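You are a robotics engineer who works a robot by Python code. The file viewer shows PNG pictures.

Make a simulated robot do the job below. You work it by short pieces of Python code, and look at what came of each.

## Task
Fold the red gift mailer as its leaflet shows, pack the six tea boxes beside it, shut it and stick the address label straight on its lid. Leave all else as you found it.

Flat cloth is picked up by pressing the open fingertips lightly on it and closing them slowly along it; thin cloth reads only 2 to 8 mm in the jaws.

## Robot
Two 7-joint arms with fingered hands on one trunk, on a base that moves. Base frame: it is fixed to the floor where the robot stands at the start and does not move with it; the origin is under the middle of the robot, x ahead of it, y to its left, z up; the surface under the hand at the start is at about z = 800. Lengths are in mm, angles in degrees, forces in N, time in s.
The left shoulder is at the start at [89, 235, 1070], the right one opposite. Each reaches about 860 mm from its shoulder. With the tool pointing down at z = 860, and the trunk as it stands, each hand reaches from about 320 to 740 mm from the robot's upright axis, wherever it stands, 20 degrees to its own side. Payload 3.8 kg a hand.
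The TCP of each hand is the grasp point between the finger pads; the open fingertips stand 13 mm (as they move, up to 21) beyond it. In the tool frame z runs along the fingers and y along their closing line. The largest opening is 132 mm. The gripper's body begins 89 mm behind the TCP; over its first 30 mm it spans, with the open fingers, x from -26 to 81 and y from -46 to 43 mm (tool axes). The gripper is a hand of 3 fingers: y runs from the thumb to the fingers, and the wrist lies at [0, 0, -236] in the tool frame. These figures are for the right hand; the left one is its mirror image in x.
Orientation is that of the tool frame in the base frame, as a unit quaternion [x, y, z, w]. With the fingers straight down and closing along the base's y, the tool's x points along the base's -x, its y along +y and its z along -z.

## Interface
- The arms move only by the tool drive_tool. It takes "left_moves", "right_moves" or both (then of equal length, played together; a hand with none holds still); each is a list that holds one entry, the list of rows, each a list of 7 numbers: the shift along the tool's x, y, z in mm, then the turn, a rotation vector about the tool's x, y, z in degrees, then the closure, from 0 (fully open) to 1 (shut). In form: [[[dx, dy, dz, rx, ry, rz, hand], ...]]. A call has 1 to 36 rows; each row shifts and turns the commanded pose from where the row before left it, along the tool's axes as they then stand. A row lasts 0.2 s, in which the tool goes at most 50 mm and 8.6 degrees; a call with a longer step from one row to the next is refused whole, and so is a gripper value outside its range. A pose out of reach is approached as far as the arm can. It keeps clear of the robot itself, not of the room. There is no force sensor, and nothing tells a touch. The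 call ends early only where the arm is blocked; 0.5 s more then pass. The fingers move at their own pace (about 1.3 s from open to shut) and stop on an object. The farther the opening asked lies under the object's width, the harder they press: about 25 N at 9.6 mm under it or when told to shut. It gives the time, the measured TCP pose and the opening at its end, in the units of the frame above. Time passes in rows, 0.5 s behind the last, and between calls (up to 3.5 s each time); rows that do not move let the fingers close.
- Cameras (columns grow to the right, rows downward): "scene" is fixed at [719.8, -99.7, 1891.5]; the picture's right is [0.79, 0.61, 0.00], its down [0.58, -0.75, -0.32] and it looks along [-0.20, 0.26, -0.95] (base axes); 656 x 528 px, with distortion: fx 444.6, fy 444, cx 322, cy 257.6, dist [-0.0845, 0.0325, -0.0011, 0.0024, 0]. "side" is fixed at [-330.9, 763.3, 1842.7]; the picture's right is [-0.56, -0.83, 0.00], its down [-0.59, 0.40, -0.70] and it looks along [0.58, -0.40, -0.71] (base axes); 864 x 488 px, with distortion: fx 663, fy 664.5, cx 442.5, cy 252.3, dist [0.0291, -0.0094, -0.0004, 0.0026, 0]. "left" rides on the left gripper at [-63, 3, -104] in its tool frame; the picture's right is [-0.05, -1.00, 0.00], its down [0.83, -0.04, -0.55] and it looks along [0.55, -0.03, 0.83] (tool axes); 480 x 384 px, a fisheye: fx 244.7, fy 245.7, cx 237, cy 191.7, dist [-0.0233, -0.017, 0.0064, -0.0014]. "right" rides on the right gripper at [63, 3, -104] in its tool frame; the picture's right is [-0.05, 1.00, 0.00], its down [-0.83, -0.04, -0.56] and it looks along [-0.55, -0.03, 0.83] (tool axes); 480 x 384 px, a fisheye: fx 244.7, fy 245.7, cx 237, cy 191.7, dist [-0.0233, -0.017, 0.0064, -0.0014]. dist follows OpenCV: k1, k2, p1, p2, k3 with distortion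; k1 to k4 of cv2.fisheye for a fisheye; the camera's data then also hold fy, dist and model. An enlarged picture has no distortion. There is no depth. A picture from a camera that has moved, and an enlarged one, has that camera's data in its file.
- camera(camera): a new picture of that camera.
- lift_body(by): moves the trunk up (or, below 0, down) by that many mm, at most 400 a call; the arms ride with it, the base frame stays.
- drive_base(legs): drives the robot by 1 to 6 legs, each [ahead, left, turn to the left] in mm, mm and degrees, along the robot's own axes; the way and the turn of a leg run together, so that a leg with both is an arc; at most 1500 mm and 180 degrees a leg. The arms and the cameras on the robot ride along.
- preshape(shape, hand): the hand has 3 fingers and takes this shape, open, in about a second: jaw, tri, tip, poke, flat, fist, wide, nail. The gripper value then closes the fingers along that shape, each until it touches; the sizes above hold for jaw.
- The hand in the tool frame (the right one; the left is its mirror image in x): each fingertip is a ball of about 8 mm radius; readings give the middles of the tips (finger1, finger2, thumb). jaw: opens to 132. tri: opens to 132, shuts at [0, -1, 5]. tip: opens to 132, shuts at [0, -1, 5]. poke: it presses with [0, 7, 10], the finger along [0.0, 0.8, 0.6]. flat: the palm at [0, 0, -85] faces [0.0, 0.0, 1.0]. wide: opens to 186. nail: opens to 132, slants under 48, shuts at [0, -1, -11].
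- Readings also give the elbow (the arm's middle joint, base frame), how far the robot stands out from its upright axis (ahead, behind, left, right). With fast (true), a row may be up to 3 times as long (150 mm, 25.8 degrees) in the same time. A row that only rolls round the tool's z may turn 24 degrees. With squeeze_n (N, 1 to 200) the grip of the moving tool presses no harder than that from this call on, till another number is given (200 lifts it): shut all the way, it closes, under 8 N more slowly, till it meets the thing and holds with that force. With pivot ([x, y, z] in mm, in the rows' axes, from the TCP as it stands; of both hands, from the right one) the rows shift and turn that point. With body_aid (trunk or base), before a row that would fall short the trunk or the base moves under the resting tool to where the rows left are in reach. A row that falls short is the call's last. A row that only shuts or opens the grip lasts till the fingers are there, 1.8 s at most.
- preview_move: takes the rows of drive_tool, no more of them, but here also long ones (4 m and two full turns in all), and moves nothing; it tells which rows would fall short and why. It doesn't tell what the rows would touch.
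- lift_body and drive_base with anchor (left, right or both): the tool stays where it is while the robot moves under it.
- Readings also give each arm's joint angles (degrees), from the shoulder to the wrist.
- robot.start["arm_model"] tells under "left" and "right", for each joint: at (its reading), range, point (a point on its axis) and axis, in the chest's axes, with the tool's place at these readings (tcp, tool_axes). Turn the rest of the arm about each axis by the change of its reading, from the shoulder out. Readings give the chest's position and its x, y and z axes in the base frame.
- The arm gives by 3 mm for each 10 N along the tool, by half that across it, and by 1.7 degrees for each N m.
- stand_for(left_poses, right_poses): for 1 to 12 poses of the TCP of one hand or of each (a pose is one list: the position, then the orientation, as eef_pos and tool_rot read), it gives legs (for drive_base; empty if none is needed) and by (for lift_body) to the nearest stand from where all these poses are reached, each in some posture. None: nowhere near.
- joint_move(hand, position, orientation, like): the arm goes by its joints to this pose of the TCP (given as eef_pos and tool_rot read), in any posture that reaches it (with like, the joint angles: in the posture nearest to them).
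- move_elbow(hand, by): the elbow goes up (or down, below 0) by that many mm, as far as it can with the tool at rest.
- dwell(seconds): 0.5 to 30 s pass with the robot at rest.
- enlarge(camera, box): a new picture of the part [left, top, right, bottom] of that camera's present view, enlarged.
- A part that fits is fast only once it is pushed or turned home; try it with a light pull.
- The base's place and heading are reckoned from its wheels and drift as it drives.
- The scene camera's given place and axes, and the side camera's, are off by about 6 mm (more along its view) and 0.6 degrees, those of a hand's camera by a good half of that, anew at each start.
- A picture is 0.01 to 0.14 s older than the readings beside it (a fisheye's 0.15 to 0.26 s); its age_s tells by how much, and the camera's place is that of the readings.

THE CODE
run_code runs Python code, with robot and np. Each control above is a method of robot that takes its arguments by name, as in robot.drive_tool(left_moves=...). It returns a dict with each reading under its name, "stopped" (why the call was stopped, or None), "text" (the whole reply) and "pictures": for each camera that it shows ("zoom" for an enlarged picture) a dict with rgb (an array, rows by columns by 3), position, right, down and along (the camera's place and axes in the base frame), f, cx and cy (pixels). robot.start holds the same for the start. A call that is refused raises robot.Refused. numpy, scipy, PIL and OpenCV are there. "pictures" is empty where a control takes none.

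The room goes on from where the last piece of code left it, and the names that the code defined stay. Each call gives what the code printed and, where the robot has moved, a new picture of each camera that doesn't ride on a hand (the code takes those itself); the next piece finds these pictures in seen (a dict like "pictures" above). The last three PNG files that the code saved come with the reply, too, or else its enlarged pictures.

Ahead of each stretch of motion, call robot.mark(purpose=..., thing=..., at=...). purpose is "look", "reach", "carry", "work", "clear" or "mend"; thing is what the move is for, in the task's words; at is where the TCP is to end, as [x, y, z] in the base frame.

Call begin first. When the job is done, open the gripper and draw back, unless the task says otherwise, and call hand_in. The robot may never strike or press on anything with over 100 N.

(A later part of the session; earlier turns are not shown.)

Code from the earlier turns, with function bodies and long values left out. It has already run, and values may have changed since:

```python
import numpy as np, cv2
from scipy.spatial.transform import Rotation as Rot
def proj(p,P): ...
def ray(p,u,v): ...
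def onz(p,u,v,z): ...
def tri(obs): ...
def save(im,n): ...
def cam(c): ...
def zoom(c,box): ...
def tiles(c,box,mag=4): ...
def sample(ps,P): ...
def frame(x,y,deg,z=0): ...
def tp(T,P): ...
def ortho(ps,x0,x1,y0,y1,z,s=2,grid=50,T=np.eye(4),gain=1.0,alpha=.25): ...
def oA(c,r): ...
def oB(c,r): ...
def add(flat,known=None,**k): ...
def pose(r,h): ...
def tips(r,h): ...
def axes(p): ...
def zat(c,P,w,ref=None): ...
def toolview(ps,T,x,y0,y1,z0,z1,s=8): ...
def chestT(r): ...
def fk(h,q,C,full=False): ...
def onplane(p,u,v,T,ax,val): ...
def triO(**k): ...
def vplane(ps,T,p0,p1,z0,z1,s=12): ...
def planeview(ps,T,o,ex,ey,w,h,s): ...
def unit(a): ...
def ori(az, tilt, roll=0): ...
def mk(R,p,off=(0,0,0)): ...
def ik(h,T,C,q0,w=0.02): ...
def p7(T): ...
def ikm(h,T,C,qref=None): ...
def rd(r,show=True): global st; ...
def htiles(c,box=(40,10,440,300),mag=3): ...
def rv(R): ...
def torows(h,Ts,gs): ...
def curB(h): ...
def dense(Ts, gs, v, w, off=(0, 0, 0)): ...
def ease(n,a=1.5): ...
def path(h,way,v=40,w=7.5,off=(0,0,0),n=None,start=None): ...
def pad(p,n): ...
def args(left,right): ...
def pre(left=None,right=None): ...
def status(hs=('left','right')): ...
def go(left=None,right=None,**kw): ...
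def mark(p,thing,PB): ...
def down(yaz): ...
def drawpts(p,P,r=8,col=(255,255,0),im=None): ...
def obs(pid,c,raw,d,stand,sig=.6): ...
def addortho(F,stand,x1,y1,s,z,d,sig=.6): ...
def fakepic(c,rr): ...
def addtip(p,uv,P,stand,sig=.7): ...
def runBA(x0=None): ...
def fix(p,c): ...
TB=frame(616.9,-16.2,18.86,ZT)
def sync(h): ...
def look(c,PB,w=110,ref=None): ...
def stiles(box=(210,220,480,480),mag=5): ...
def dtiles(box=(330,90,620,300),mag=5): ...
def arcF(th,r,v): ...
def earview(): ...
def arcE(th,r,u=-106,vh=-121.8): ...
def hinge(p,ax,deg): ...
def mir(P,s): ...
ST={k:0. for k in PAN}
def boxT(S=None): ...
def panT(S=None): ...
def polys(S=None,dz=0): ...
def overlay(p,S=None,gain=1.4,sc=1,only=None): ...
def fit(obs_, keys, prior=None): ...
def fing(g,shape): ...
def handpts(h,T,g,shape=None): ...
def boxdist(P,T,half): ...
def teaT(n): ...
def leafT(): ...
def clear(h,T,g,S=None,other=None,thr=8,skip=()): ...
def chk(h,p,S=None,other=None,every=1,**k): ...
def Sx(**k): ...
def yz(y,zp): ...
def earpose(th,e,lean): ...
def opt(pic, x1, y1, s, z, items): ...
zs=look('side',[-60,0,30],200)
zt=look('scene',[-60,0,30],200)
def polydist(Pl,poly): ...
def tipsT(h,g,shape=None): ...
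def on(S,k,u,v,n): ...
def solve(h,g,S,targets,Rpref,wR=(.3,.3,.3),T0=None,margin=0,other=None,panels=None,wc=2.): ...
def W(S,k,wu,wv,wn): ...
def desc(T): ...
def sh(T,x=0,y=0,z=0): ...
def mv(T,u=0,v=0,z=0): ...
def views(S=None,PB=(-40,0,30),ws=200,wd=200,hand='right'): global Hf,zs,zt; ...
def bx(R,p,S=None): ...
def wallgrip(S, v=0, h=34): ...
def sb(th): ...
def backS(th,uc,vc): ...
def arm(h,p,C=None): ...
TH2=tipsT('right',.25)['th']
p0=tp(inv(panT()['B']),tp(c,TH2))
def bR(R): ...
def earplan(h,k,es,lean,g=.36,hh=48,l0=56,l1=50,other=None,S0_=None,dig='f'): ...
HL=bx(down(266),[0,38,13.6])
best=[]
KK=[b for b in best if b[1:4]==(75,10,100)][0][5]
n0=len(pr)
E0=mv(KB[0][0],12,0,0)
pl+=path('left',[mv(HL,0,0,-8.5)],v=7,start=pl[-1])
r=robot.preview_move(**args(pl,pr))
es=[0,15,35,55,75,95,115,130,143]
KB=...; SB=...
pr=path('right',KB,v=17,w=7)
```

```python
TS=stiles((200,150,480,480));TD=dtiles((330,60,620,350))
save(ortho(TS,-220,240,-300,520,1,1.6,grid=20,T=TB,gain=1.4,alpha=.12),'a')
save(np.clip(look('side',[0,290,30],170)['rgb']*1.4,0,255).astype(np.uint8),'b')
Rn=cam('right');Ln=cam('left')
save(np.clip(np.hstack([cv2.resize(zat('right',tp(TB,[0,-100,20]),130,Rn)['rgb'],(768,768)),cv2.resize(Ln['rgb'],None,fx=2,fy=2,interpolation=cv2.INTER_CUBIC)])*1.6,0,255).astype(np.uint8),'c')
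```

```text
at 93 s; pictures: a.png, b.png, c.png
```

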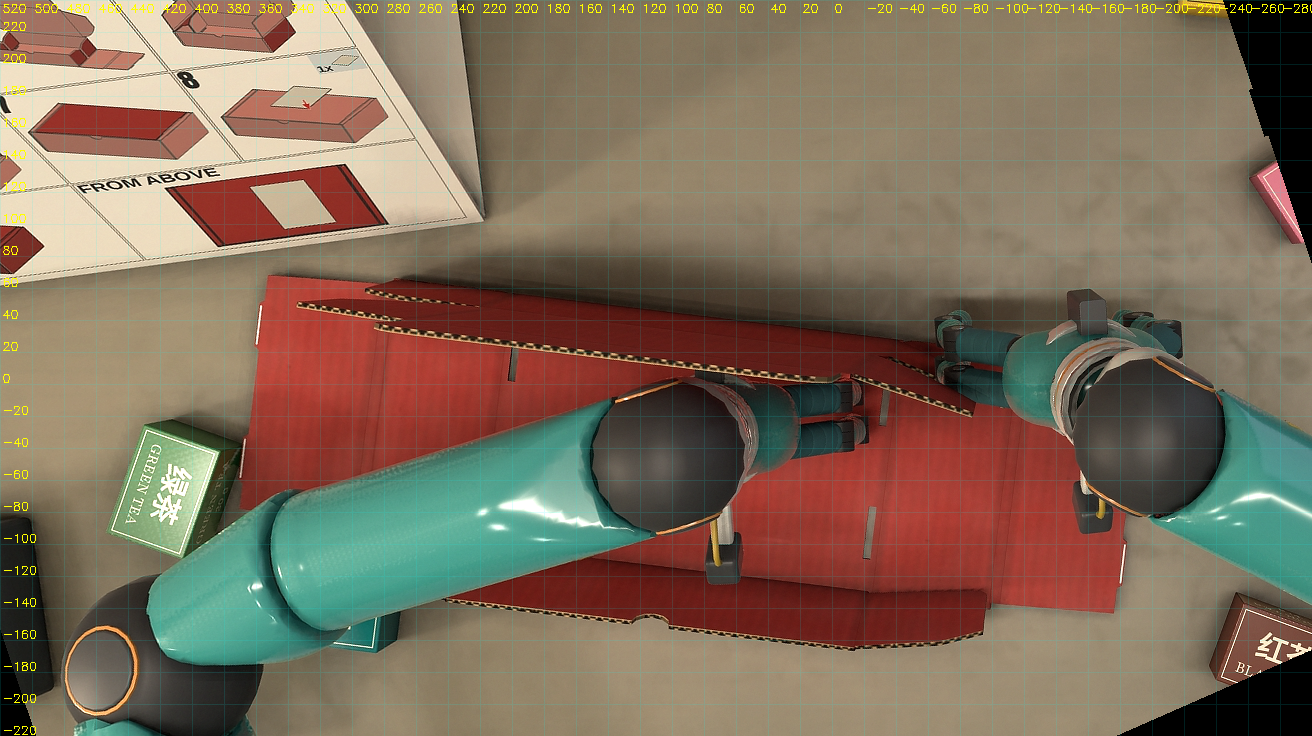

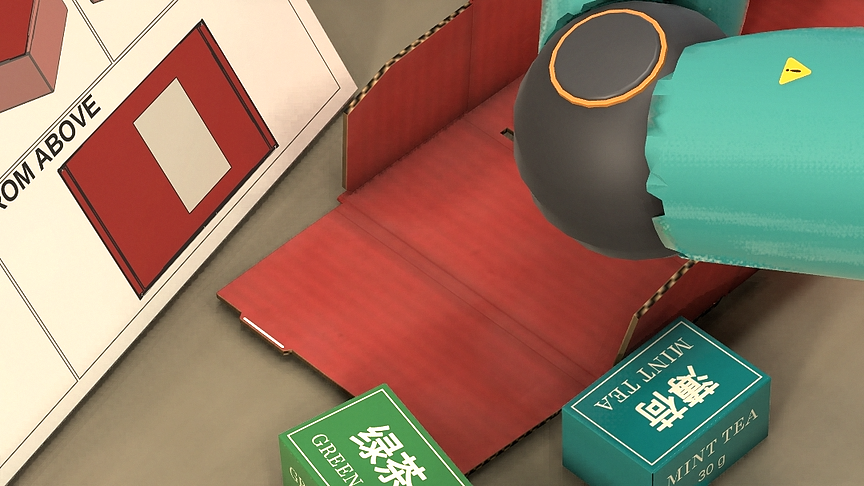

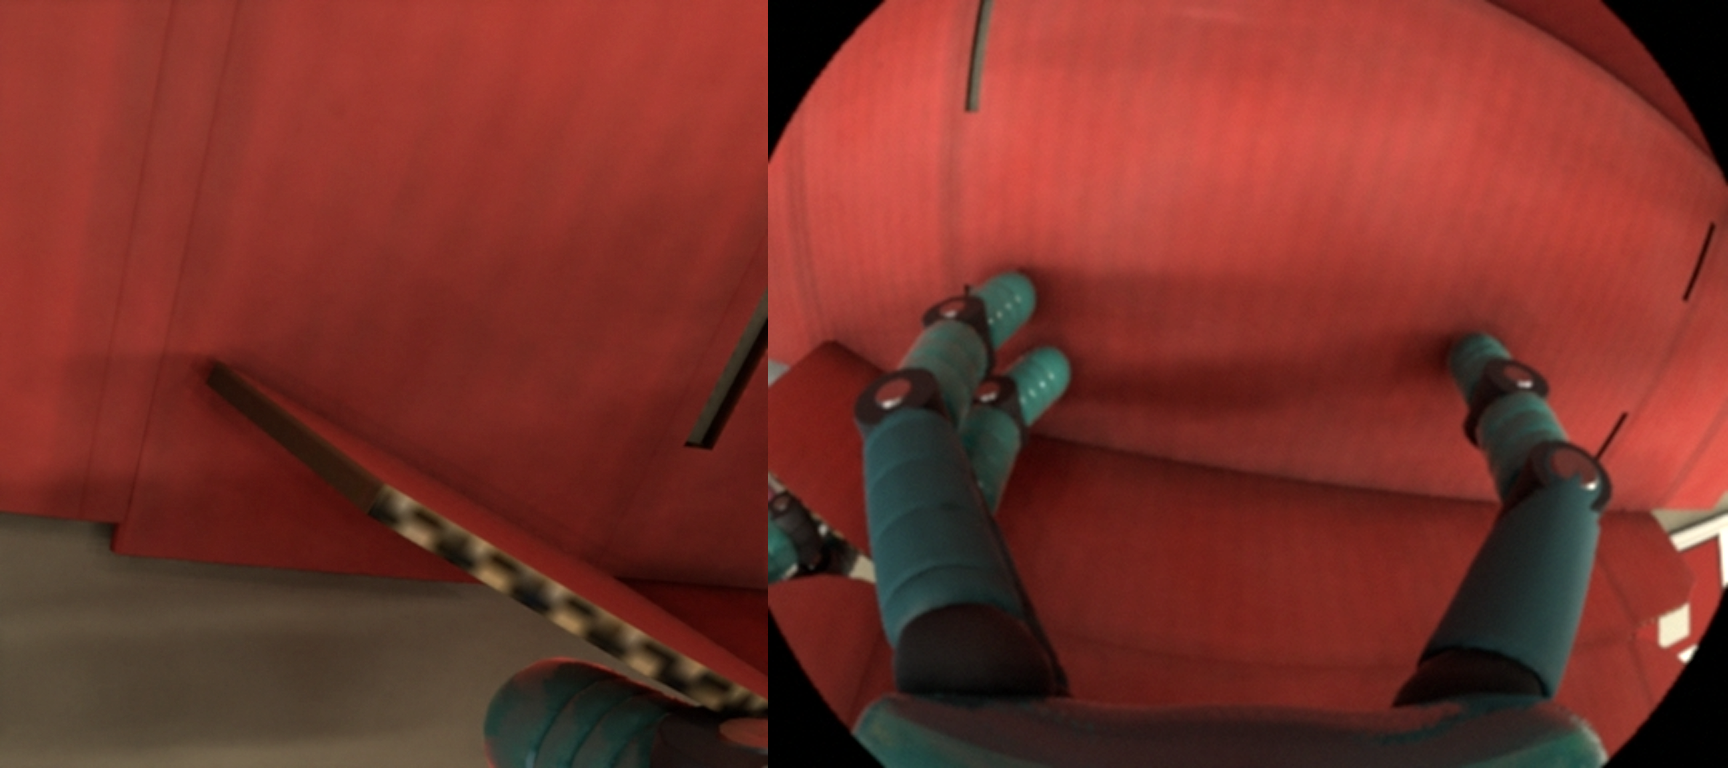

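```python
import inspect
ST.update(u=-38,v=92,yaw=-5,eBR=22)
views(ST,PB=(-20,40,30),ws=330,wd=300,hand='right')
```

```text
at 93 s; pictures: a.png, b.png, c.png
```

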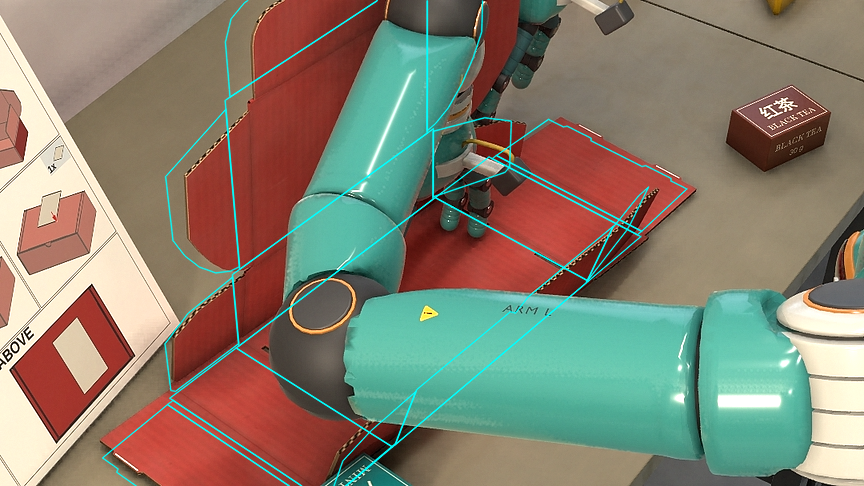

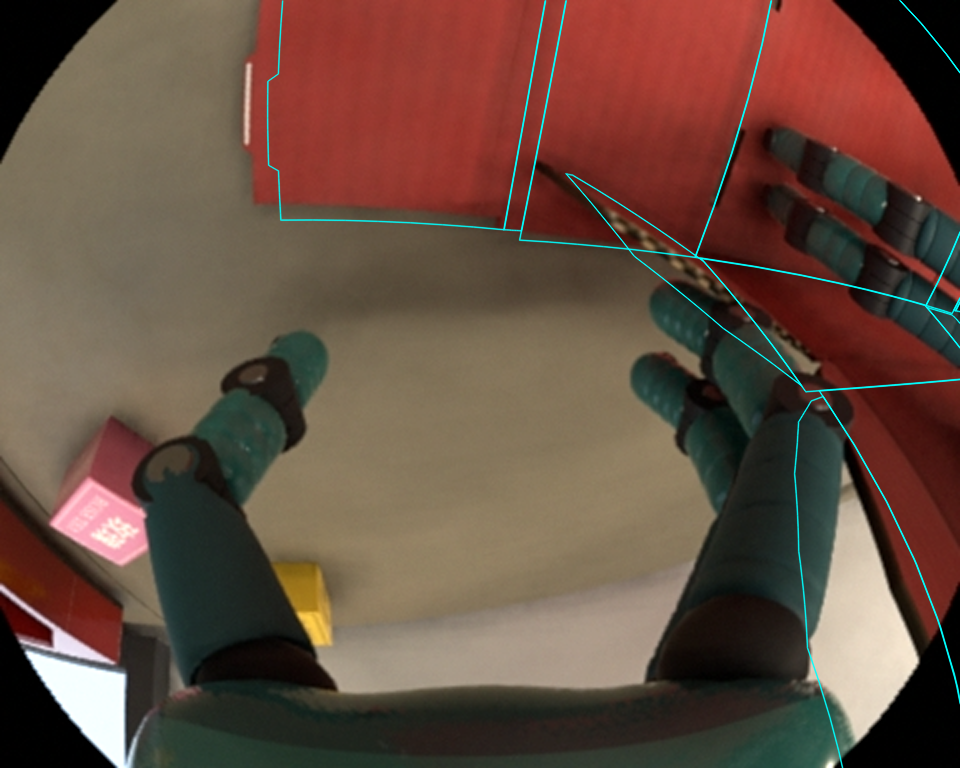

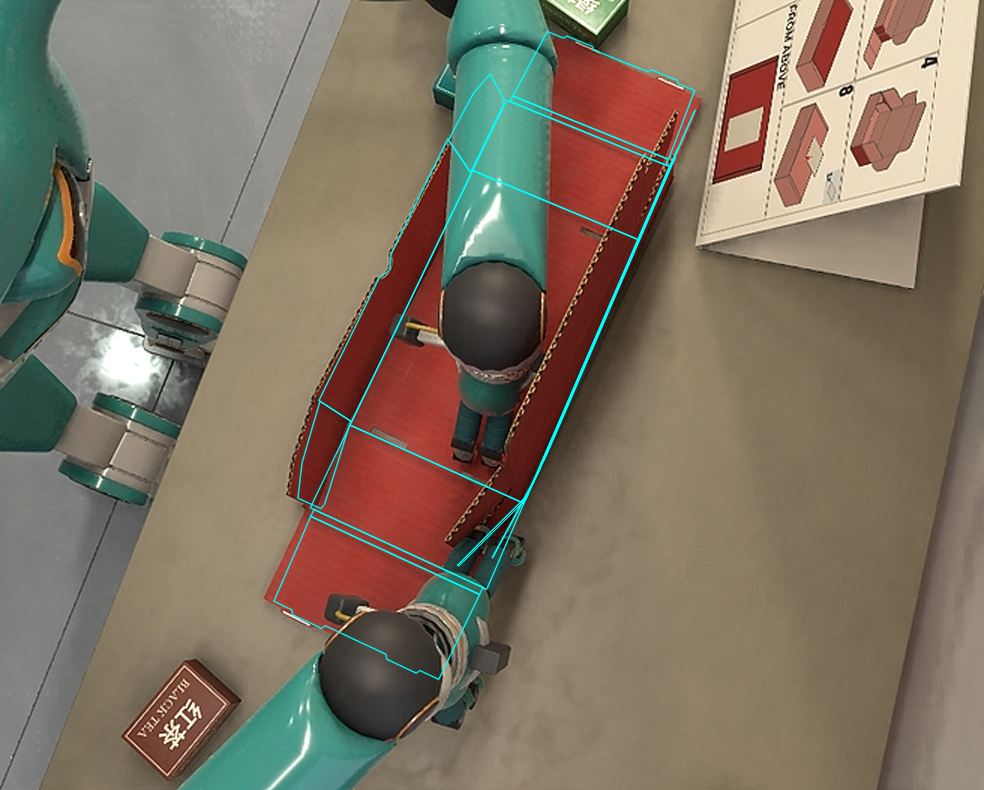

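```python
T=mv(curB('right'),32,-22,0)
mark('mend','right back ear of the mailer',T)
go(right=path('right',[T],v=14))
views(ST,PB=(-20,40,30),ws=330,wd=300,hand='right')
```

```text
t 93.9
left tcp [-15.   48.1  13.4] err [1.5 1.4 7.3] rot [-0.7 -0.5  0.1] w 109.6 
   tips [[-25.7, -15.2, 7.4], [-1.4, -10.4, 7.9], [-17.3, 114.1, 9.0]] tool [[-12.0, 63.0, 6.6], [12.4, 58.7, 6.3], [-0.9, -66.0, 3.6]] 
   q [  94.   40.  -55.   97. -104.  102.  164.] elbow [-130.  319.  195.]
right tcp [  64.6 -149.    50.5] err [-2.1  1.6 -0.7] rot [ 0.3 -0.1 -0.1] w 86.9 
   tips [[48.6, -99.8, 52.9], [71.5, -98.6, 56.5], [70.5, -197.9, 36.1]] tool [[11.9, 50.2, 4.5], [-11.3, 49.7, 4.9], [0.1, -51.0, 5.6]] 
   q [ 96.  61. -58.  95.  85. -82. -40.] elbow [-165. -420.  250.]
at 94 s; pictures: scene, side, a.png, b.png, c.png
```

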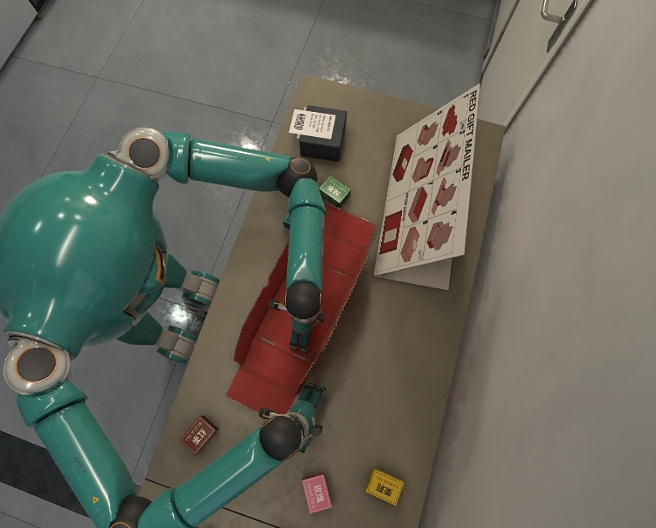

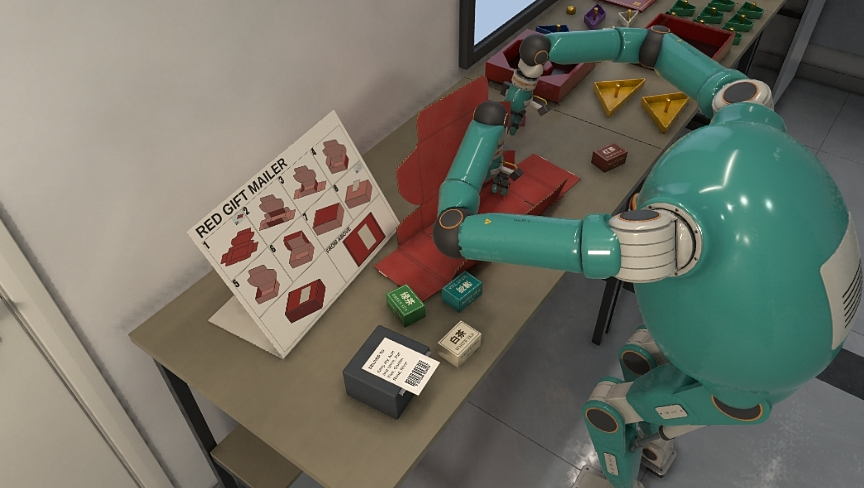

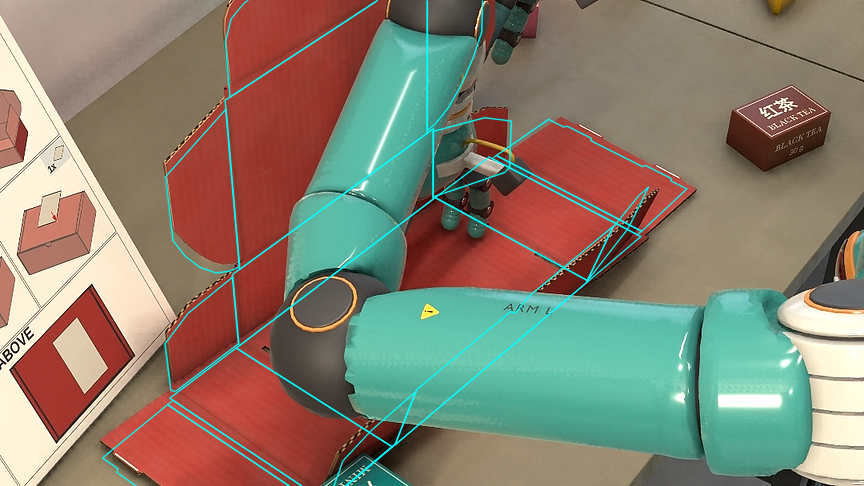

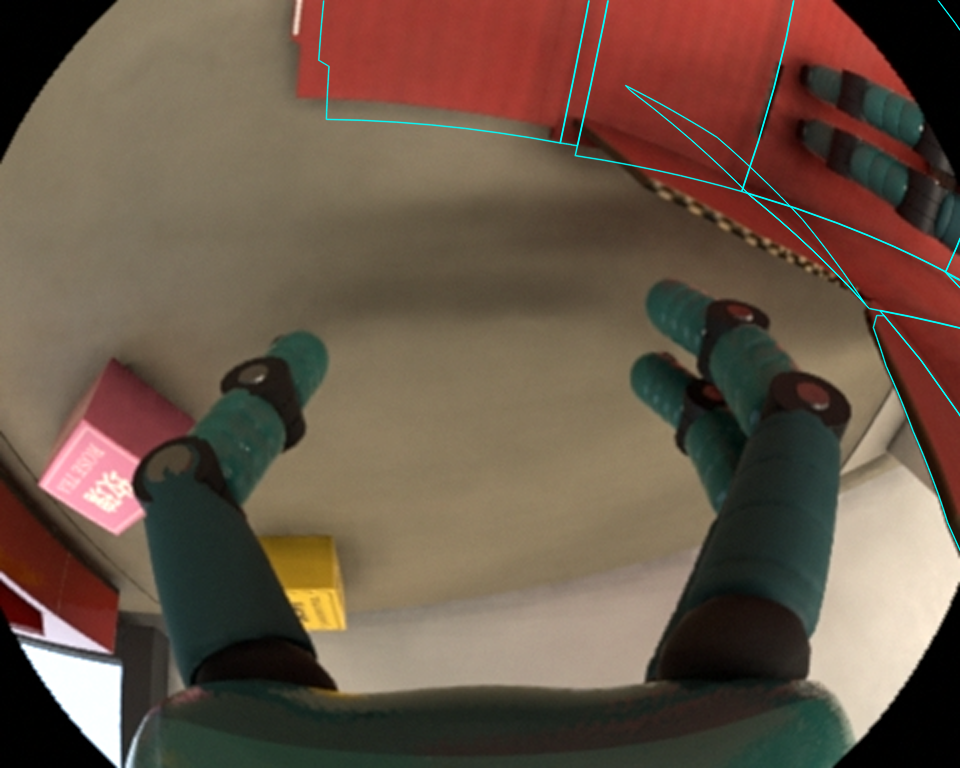

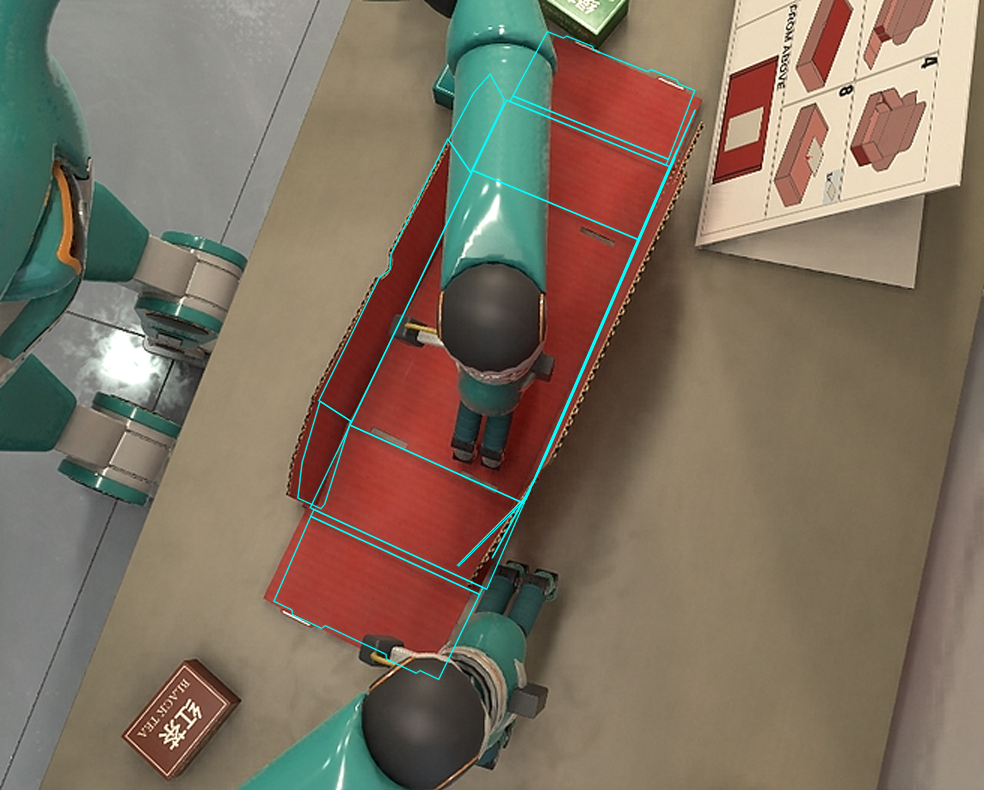

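```python
q=lambda x,y:((x+.5)/1.5-.5,(y+.5)/1.5-.5)
fit([(zt,'floor',(42,117),q(598,236)),(zt,'floor',(-42,-117),q(388,438)),(zt,'floor',(42,-117),q(478,481)),(zt,'IR',(-73.3,-274.3),q(264,598)),(zt,'IL',(73.3,274.3),q(701,99)),(zs,'IL',(73.3,274.3),(100,445)),(zs,'IR',(-73.3,-274.3),(696,190)),(zs,'IR',(73.3,-274.3),(561,117))],['u','v','yaw'])
ST.update(eBR=7,B=85.5)
save(overlay(zt,ST,sc=1.5),'c');save(overlay(Hf,ST,sc=2),'b');save(overlay(zs,ST),'a')
```

```text
{'u': -37.7, 'v': 87.5, 'yaw': -6.9} res [-0.6  0.4  0.4 -0.1  0.4  0.8 -0.5  0.7  0.2  1.1 -0.1  1.  -0.2  1.3 -0.8  1.9]
at 94 s; pictures: c.png, b.png, a.png
```

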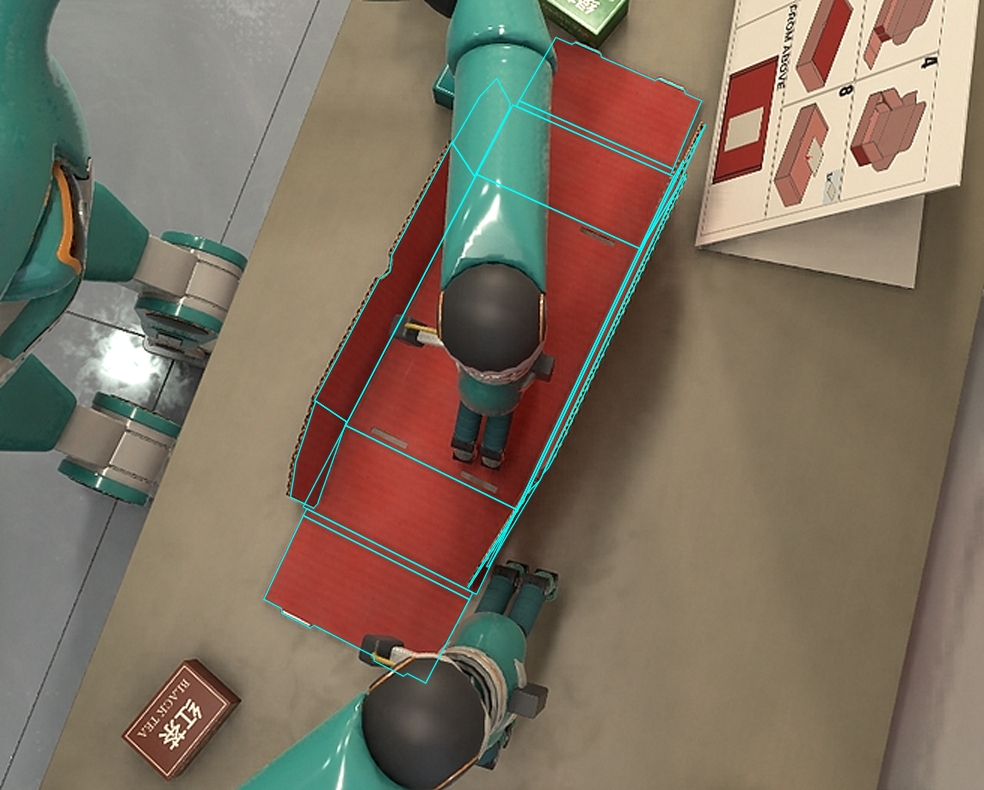

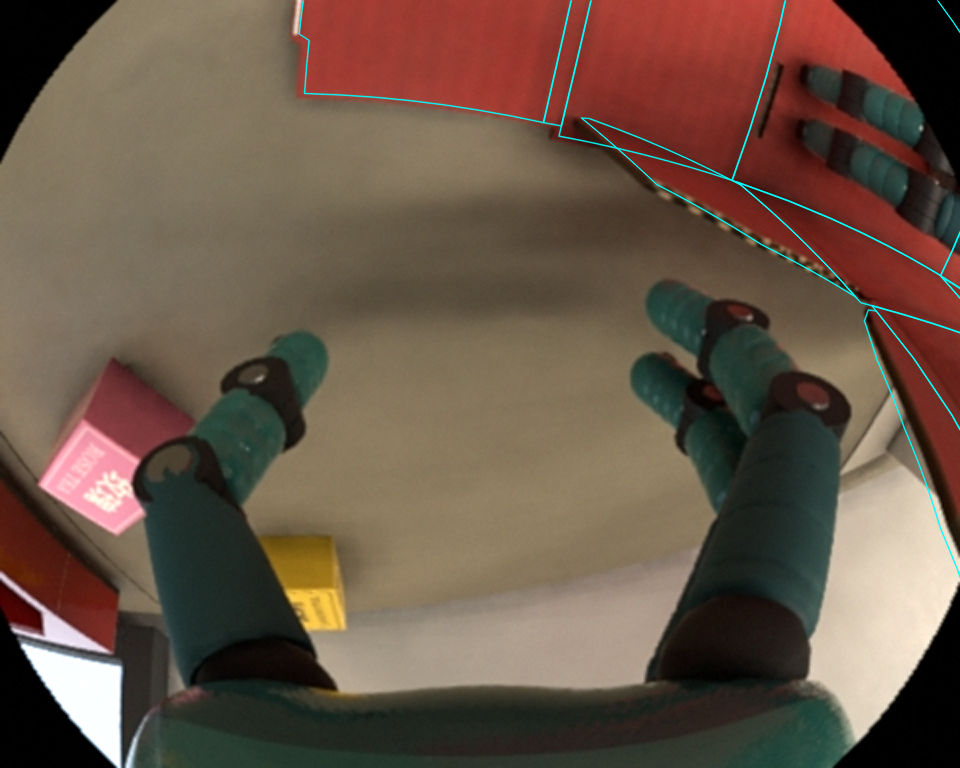

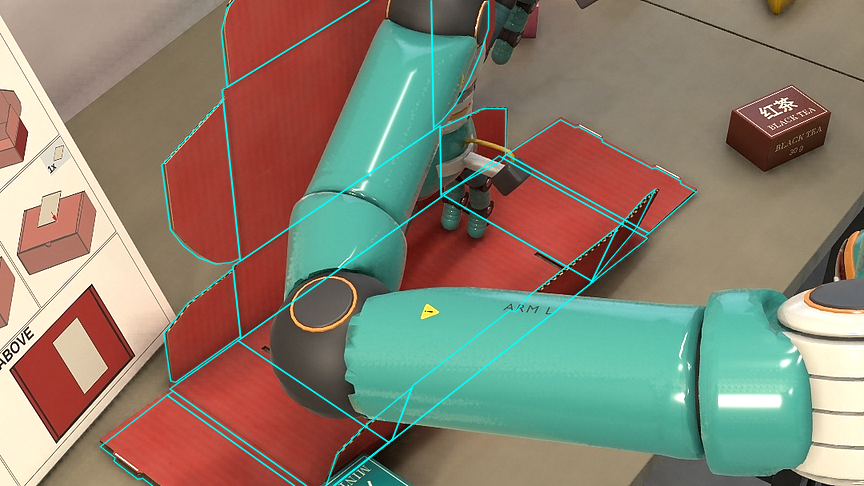

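```python
def holdT(S,u,v,yaz,z): return mk(down(yaz+S['yaw']),tp(boxT(S),[u,v,0])*[1,1,0]+[0,0,z])
S1=Sx(u=-18,v=10,yaw=0)
L0=curB('left')
Lw=[mv(L0,0,4,20),(holdT(ST,10,56,260,27),.35),holdT(ST,10,58,260,11)]
pl1=path('left',Lw,v=38)
pl2=path('left',[holdT(S1,10,58,260,11),holdT(S1,10,58,260,7)],v=22,start=pl1[-1])
print(len(pl1),len(pl2))
for x in arm('left',pl1+pl2)[::2]: print(x)
chk('left',pl1,skip=('floor','table'))
R1=[(mk(ori(90,0),[45,-205,100]),.15),(mk(ori(90,0),[-125,-160,110]),0.05)]
pr=path('right',R1,v=40,n=len(pl1)+len(pl2)-2)
print(len(pr))
for x in arm('right',pr)[::3]: print(x)
SS=[ST]*len(pl1)+[Sx(u=np.interp(i,[0,len(pl2)-1],[ST['u'],-18]),v=np.interp(i,[0,len(pl2)-1],[ST['v'],10]),yaw=np.interp(i,[0,len(pl2)-1],[ST['yaw'],0])) for i in range(len(pl2))]
chk('right',pr,SS,other=pl1+pl2,thr=15)
pre(pl1+pl2,pad(pr,len(pl1+pl2)))
```

```text
5 6
(array([  95.,   40.,  -55.,   97., -103.,  103.,  164.]), array([-130.,  319.,  199.]), np.float64(0.0))
(array([  91.,   51.,  -52.,  103., -100.,  102.,  147.]), array([-152.,  378.,  206.]), np.float64(0.0))
(array([  88.,   55.,  -52.,  105., -101.,  100.,  139.]), array([-166.,  401.,  201.]), np.float64(0.0))
(array([  90.,   51.,  -53.,  103., -102.,  101.,  143.]), array([-154.,  380.,  198.]), np.float64(0.0))
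(array([  92.,   45.,  -54.,   99., -103.,  101.,  148.]), array([-141.,  349.,  196.]), np.float64(0.0))
(array([  93.,   42.,  -55.,   96., -104.,  101.,  150.]), array([-136.,  334.,  194.]), np.float64(0.0))
4 {'SL:thtip': 7.4}
9
(array([ 98.,  61., -59.,  93.,  87., -86., -40.]), array([-163., -418.,  258.]), np.float64(0.0))
(array([ 103.,   66.,  -59.,   99.,   94., -100.,  -33.]), array([-174., -433.,  291.]), np.float64(0.0))
(array([102.,  71., -57., 121.,  99., -98., -15.]), array([-192., -454.,  298.]), np.float64(0.0))
every row is in reach
left fingertips at the last pose, as now bent (base frame): [[584.0, -18.0, 802.0], [607.0, -10.0, 802.0], [576.0, 112.0, 804.0]]
right fingertips at the last pose, as now bent (base frame): [[520.0, -164.0, 907.0], [543.0, -158.0, 907.0], [565.0, -257.0, 906.0]]
at 94 s; pictures: scene, side
```

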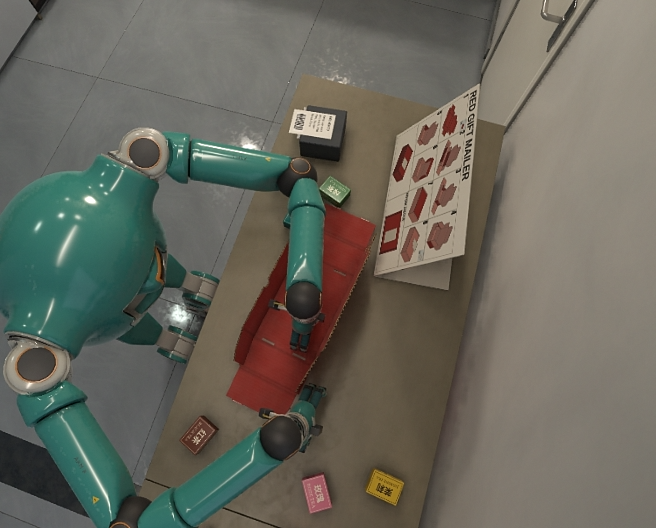

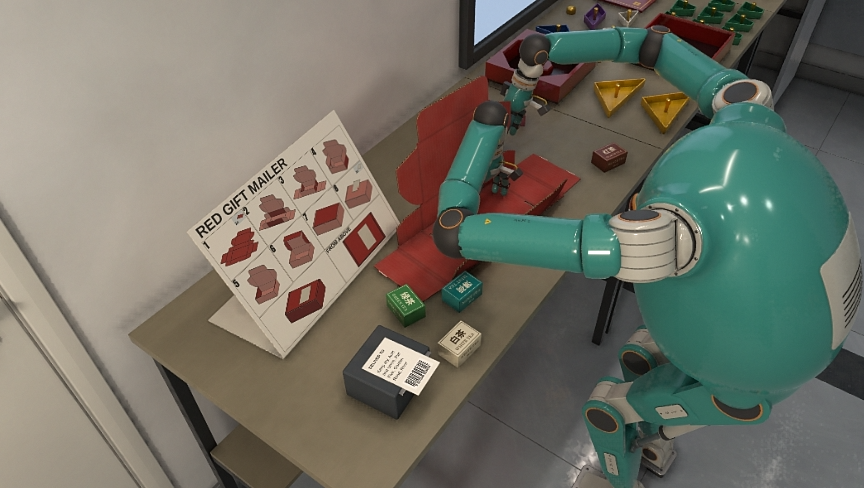

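```python
pl1=[(mv(L0,0,0,9),.15),(mv(L0,0,4,19),.2)]
pl1+=path('left',[(holdT(ST,10,54,260,27),.35)],v=32,start=pl1[-1])
pl1+=[(holdT(ST,10,58,260,18),.35),(holdT(ST,10,58,260,10.5),.35),(holdT(ST,10,58,260,10.5),.35)]
pl2=path('left',[holdT(S1,10,58,260,10.5)],v=20,start=pl1[-1])+[(holdT(S1,10,58,260,7),.35)]
pr=path('right',R1,v=40,n=len(pl1)+len(pl2)-3)
print(len(pl1),len(pl2),len(pr))
mark('mend','red mailer blank, slid back to the middle',pl2[-1][0])
go(left=pl1+pl2,right=pr)
ST.update(u=-18,v=10,yaw=0)
views(ST,PB=(-20,0,30),ws=330,wd=300,hand='right')
```

```text
10 7 14
t 97.7
left tcp [-7.3 70.1 15. ] err [0.7 2.1 8. ] rot [-0.5 -0.1 -0.1] w 86.2 
   tips [[-29.2, 20.8, 10.9], [-4.7, 18.1, 10.1], [1.2, 120.8, 10.6]] tool [[-12.9, 52.4, 4.5], [11.7, 50.7, 5.4], [-0.5, -51.4, 4.0]] 
   q [  93.   43.  -54.   97. -103.  101.  150.] elbow [-132.  337.  197.]
right tcp [-126.5 -160.4  111.4] err [-1.5 -0.4  1.4] rot [-0.1  0.   0.3] w 125.8 
   tips [[-139.3, -90.1, 107.3], [-115.3, -90.5, 106.1], [-125.9, -233.2, 106.6]] tool [[12.4, 70.4, 4.0], [-11.6, 69.9, 5.2], [-0.3, -72.8, 4.9]] 
   q [102.  70. -55. 129. 101. -98.  -7.] elbow [-188. -448.  295.]
at 98 s; pictures: scene, side, a.png, b.png, c.png
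```

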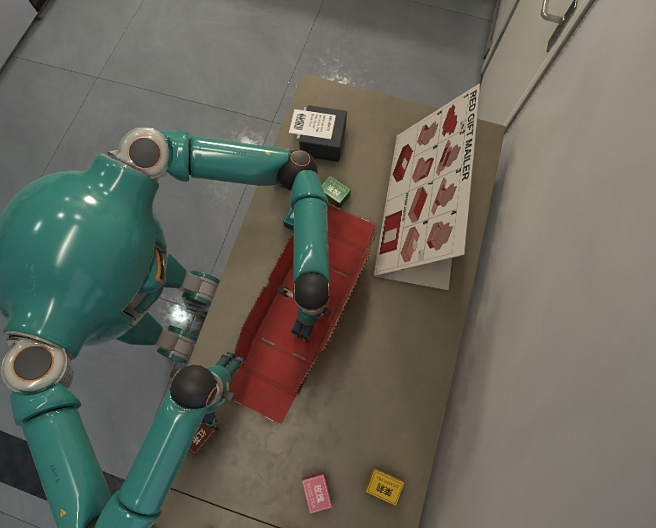

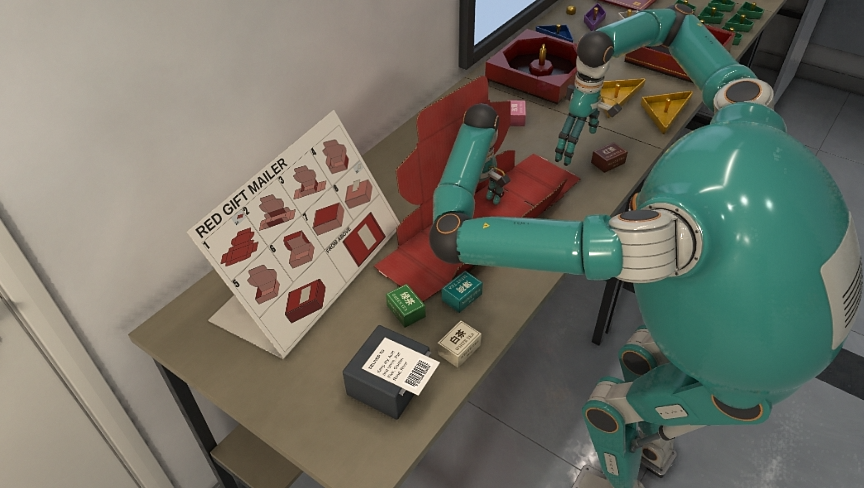

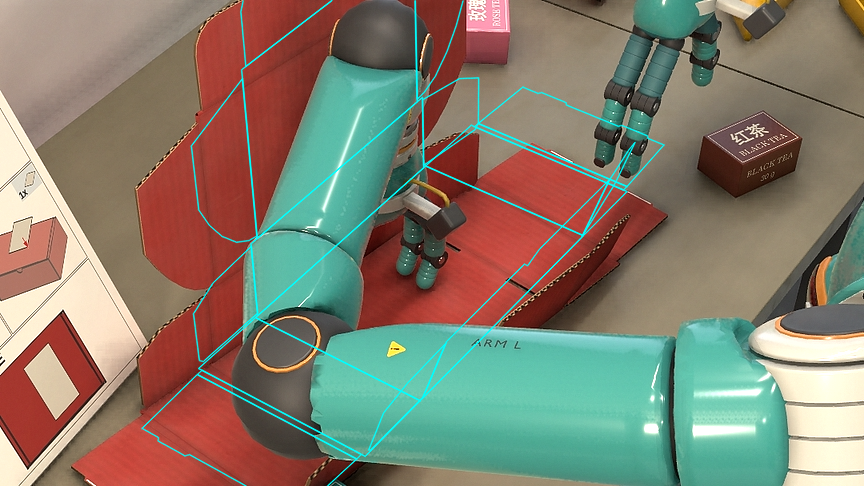

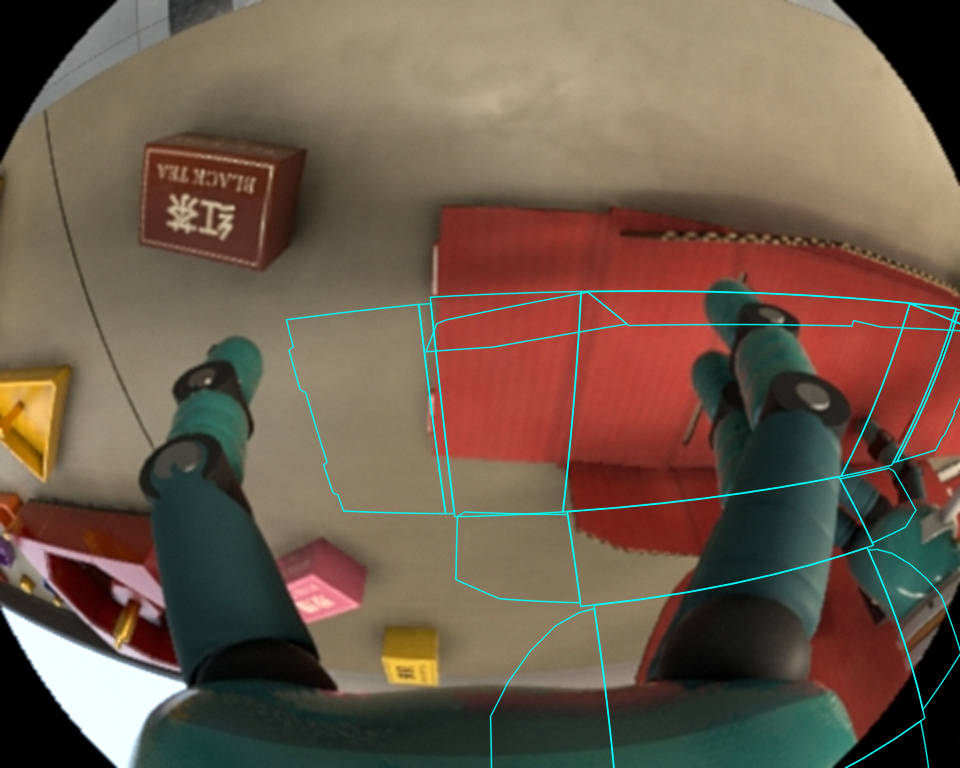

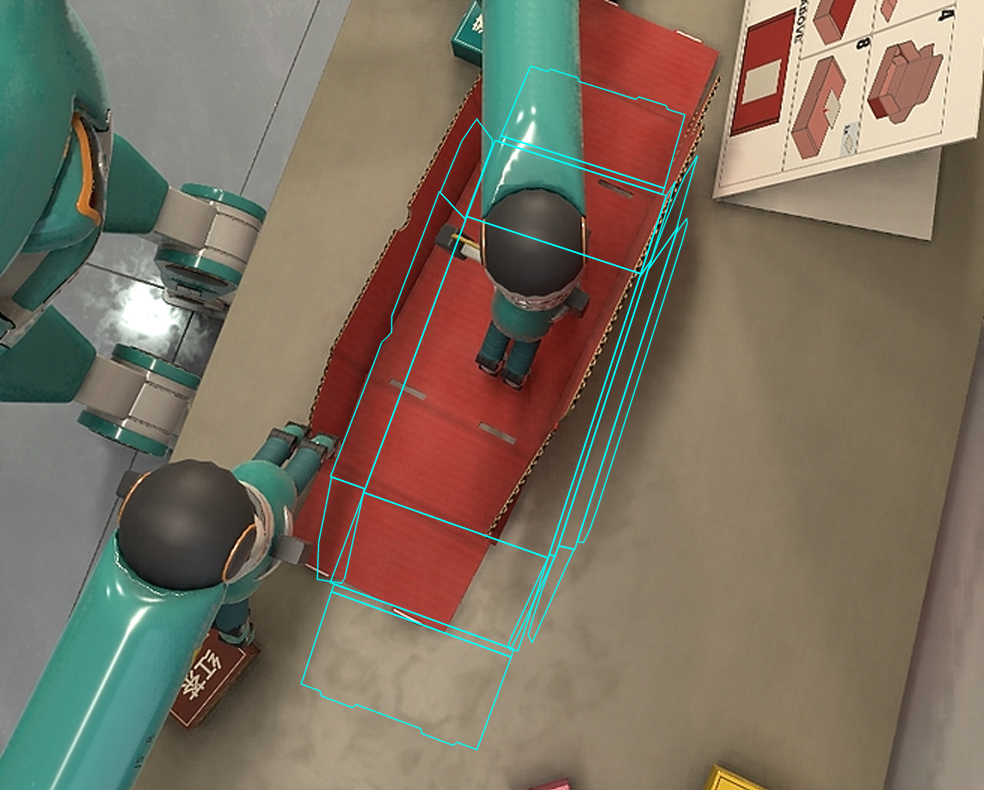

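```python
ST.update(u=-37.7,v=87.5,yaw=-6.9)
fit([(zt,'floor',(42,117),q(616,189)),(zt,'floor',(-42,-117),q(407,389)),(zt,'floor',(42,-117),q(497,433)),(zt,'IR',(73.3,-274.3),q(446,631)),(zt,'IL',(73.3,274.3),q(719,51)),(zs,'IL',(73.3,274.3),(71,471)),(zs,'IR',(-73.3,-274.3),(668,217)),(zs,'IR',(73.3,-274.3),(534,143))],['u','v','yaw'])
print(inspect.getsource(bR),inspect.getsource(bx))
L0=curB('left')
pl=[(mv(L0,0,0,9),.35),(mv(L0,0,3,18),.35)]
pl+=path('left',[(holdT(ST,10,56,262,26),.35)],v=30,start=pl[-1])
pl+=[(holdT(ST,10,58,262,17),.35),(holdT(ST,10,58,262,9),.35),(holdT(ST,10,58,262,6),.35)]
def wallpush(a,g=.1,h=52):
    S=Sx(F=a,eFR=0 if a>95 else 9);tl=np.interp(a,[66,90,132],[16,8,-4])
    R=bR(Rot.from_euler('y',-tl,degrees=True).as_matrix()@ori(90,0))
    return mk(R,on(S,'F',-(79.8+h),-95,-9.1),tipsT('right',g)['f2']),S
for a in (60,76,90,112,132):
    T,S=wallpush(a);print(a,desc(T),clear('right',T,.1,S,other=pl[-1]),arm('right',[(T,.1)]))
```

```text
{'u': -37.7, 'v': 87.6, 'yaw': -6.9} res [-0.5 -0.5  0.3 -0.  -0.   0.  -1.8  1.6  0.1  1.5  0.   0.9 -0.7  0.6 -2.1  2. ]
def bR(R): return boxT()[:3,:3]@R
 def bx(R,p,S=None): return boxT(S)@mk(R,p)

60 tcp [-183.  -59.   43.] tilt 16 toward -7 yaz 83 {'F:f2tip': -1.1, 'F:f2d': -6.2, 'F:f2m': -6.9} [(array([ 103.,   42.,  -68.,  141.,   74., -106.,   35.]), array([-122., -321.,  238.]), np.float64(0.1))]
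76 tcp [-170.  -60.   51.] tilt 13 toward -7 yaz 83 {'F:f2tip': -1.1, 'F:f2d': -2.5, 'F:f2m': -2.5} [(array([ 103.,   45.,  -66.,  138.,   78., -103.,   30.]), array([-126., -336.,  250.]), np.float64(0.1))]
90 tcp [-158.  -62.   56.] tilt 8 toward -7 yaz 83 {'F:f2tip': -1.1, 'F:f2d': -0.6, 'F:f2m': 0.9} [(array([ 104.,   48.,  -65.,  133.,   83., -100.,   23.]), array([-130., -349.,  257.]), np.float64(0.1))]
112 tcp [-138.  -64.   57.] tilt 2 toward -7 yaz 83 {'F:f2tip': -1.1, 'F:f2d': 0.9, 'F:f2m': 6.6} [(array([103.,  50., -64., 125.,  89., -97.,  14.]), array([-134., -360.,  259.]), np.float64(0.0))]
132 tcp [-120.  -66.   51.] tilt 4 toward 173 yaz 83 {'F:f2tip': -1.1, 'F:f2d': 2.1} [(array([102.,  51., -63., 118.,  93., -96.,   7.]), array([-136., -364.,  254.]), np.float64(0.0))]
at 98 s; pictures: none, as the robot has not moved
```

```python
Tp=mv(wallpush(76)[0],-14,2,2)
pr=path('right',[(mv(Tp,2,-14,52),.1),Tp],v=32,n=len(pl))
pr2=path('right',[wallpush(a)[0] for a in (76,90,100,112)],v=12,start=pr[-1])
chk('right',pr,thr=6,other=pl)
print(len(pl),len(pr),len(pr2))
mark('work','front wall of the mailer',pr2[-1][0])
go(left=pl,right=pr+pr2)
ST['F']=112;ST['eFR']=3
views(ST,PB=(-60,40,30),ws=260,wd=230,hand='right')
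```

```text
9 9 6
t 101.2
left tcp [-21.2 144.5  15.3] err [-0.4  0.5  9.3] rot [-0.5  0.  -0.1] w 86.2 
   tips [[-47.2, 97.2, 11.2], [-22.5, 93.4, 10.4], [-8.6, 194.1, 9.4]] tool [[-12.9, 52.4, 4.5], [12.0, 49.7, 5.3], [-0.6, -51.2, 5.5]] 
   q [  89.   55.  -52.  106. -100.  100.  142.] elbow [-163.  402.  204.]
right tcp [-140.9  -65.3   56.5] err [-3.3 -0.9 -0.7] rot [ 0.1 -0.   0.5] w 118.8 
   tips [[-145.3, 3.7, 50.4], [-121.5, 0.3, 51.8], [-148.7, -133.5, 52.4]] tool [[12.2, 68.0, 5.9], [-11.8, 67.3, 5.2], [0.4, -68.7, 3.9]] 
   q [106.  51. -66. 126.  90. -95.  15.] elbow [-133. -361.  265.]
at 101 s; pictures: scene, side, a.png, b.png, c.png
```

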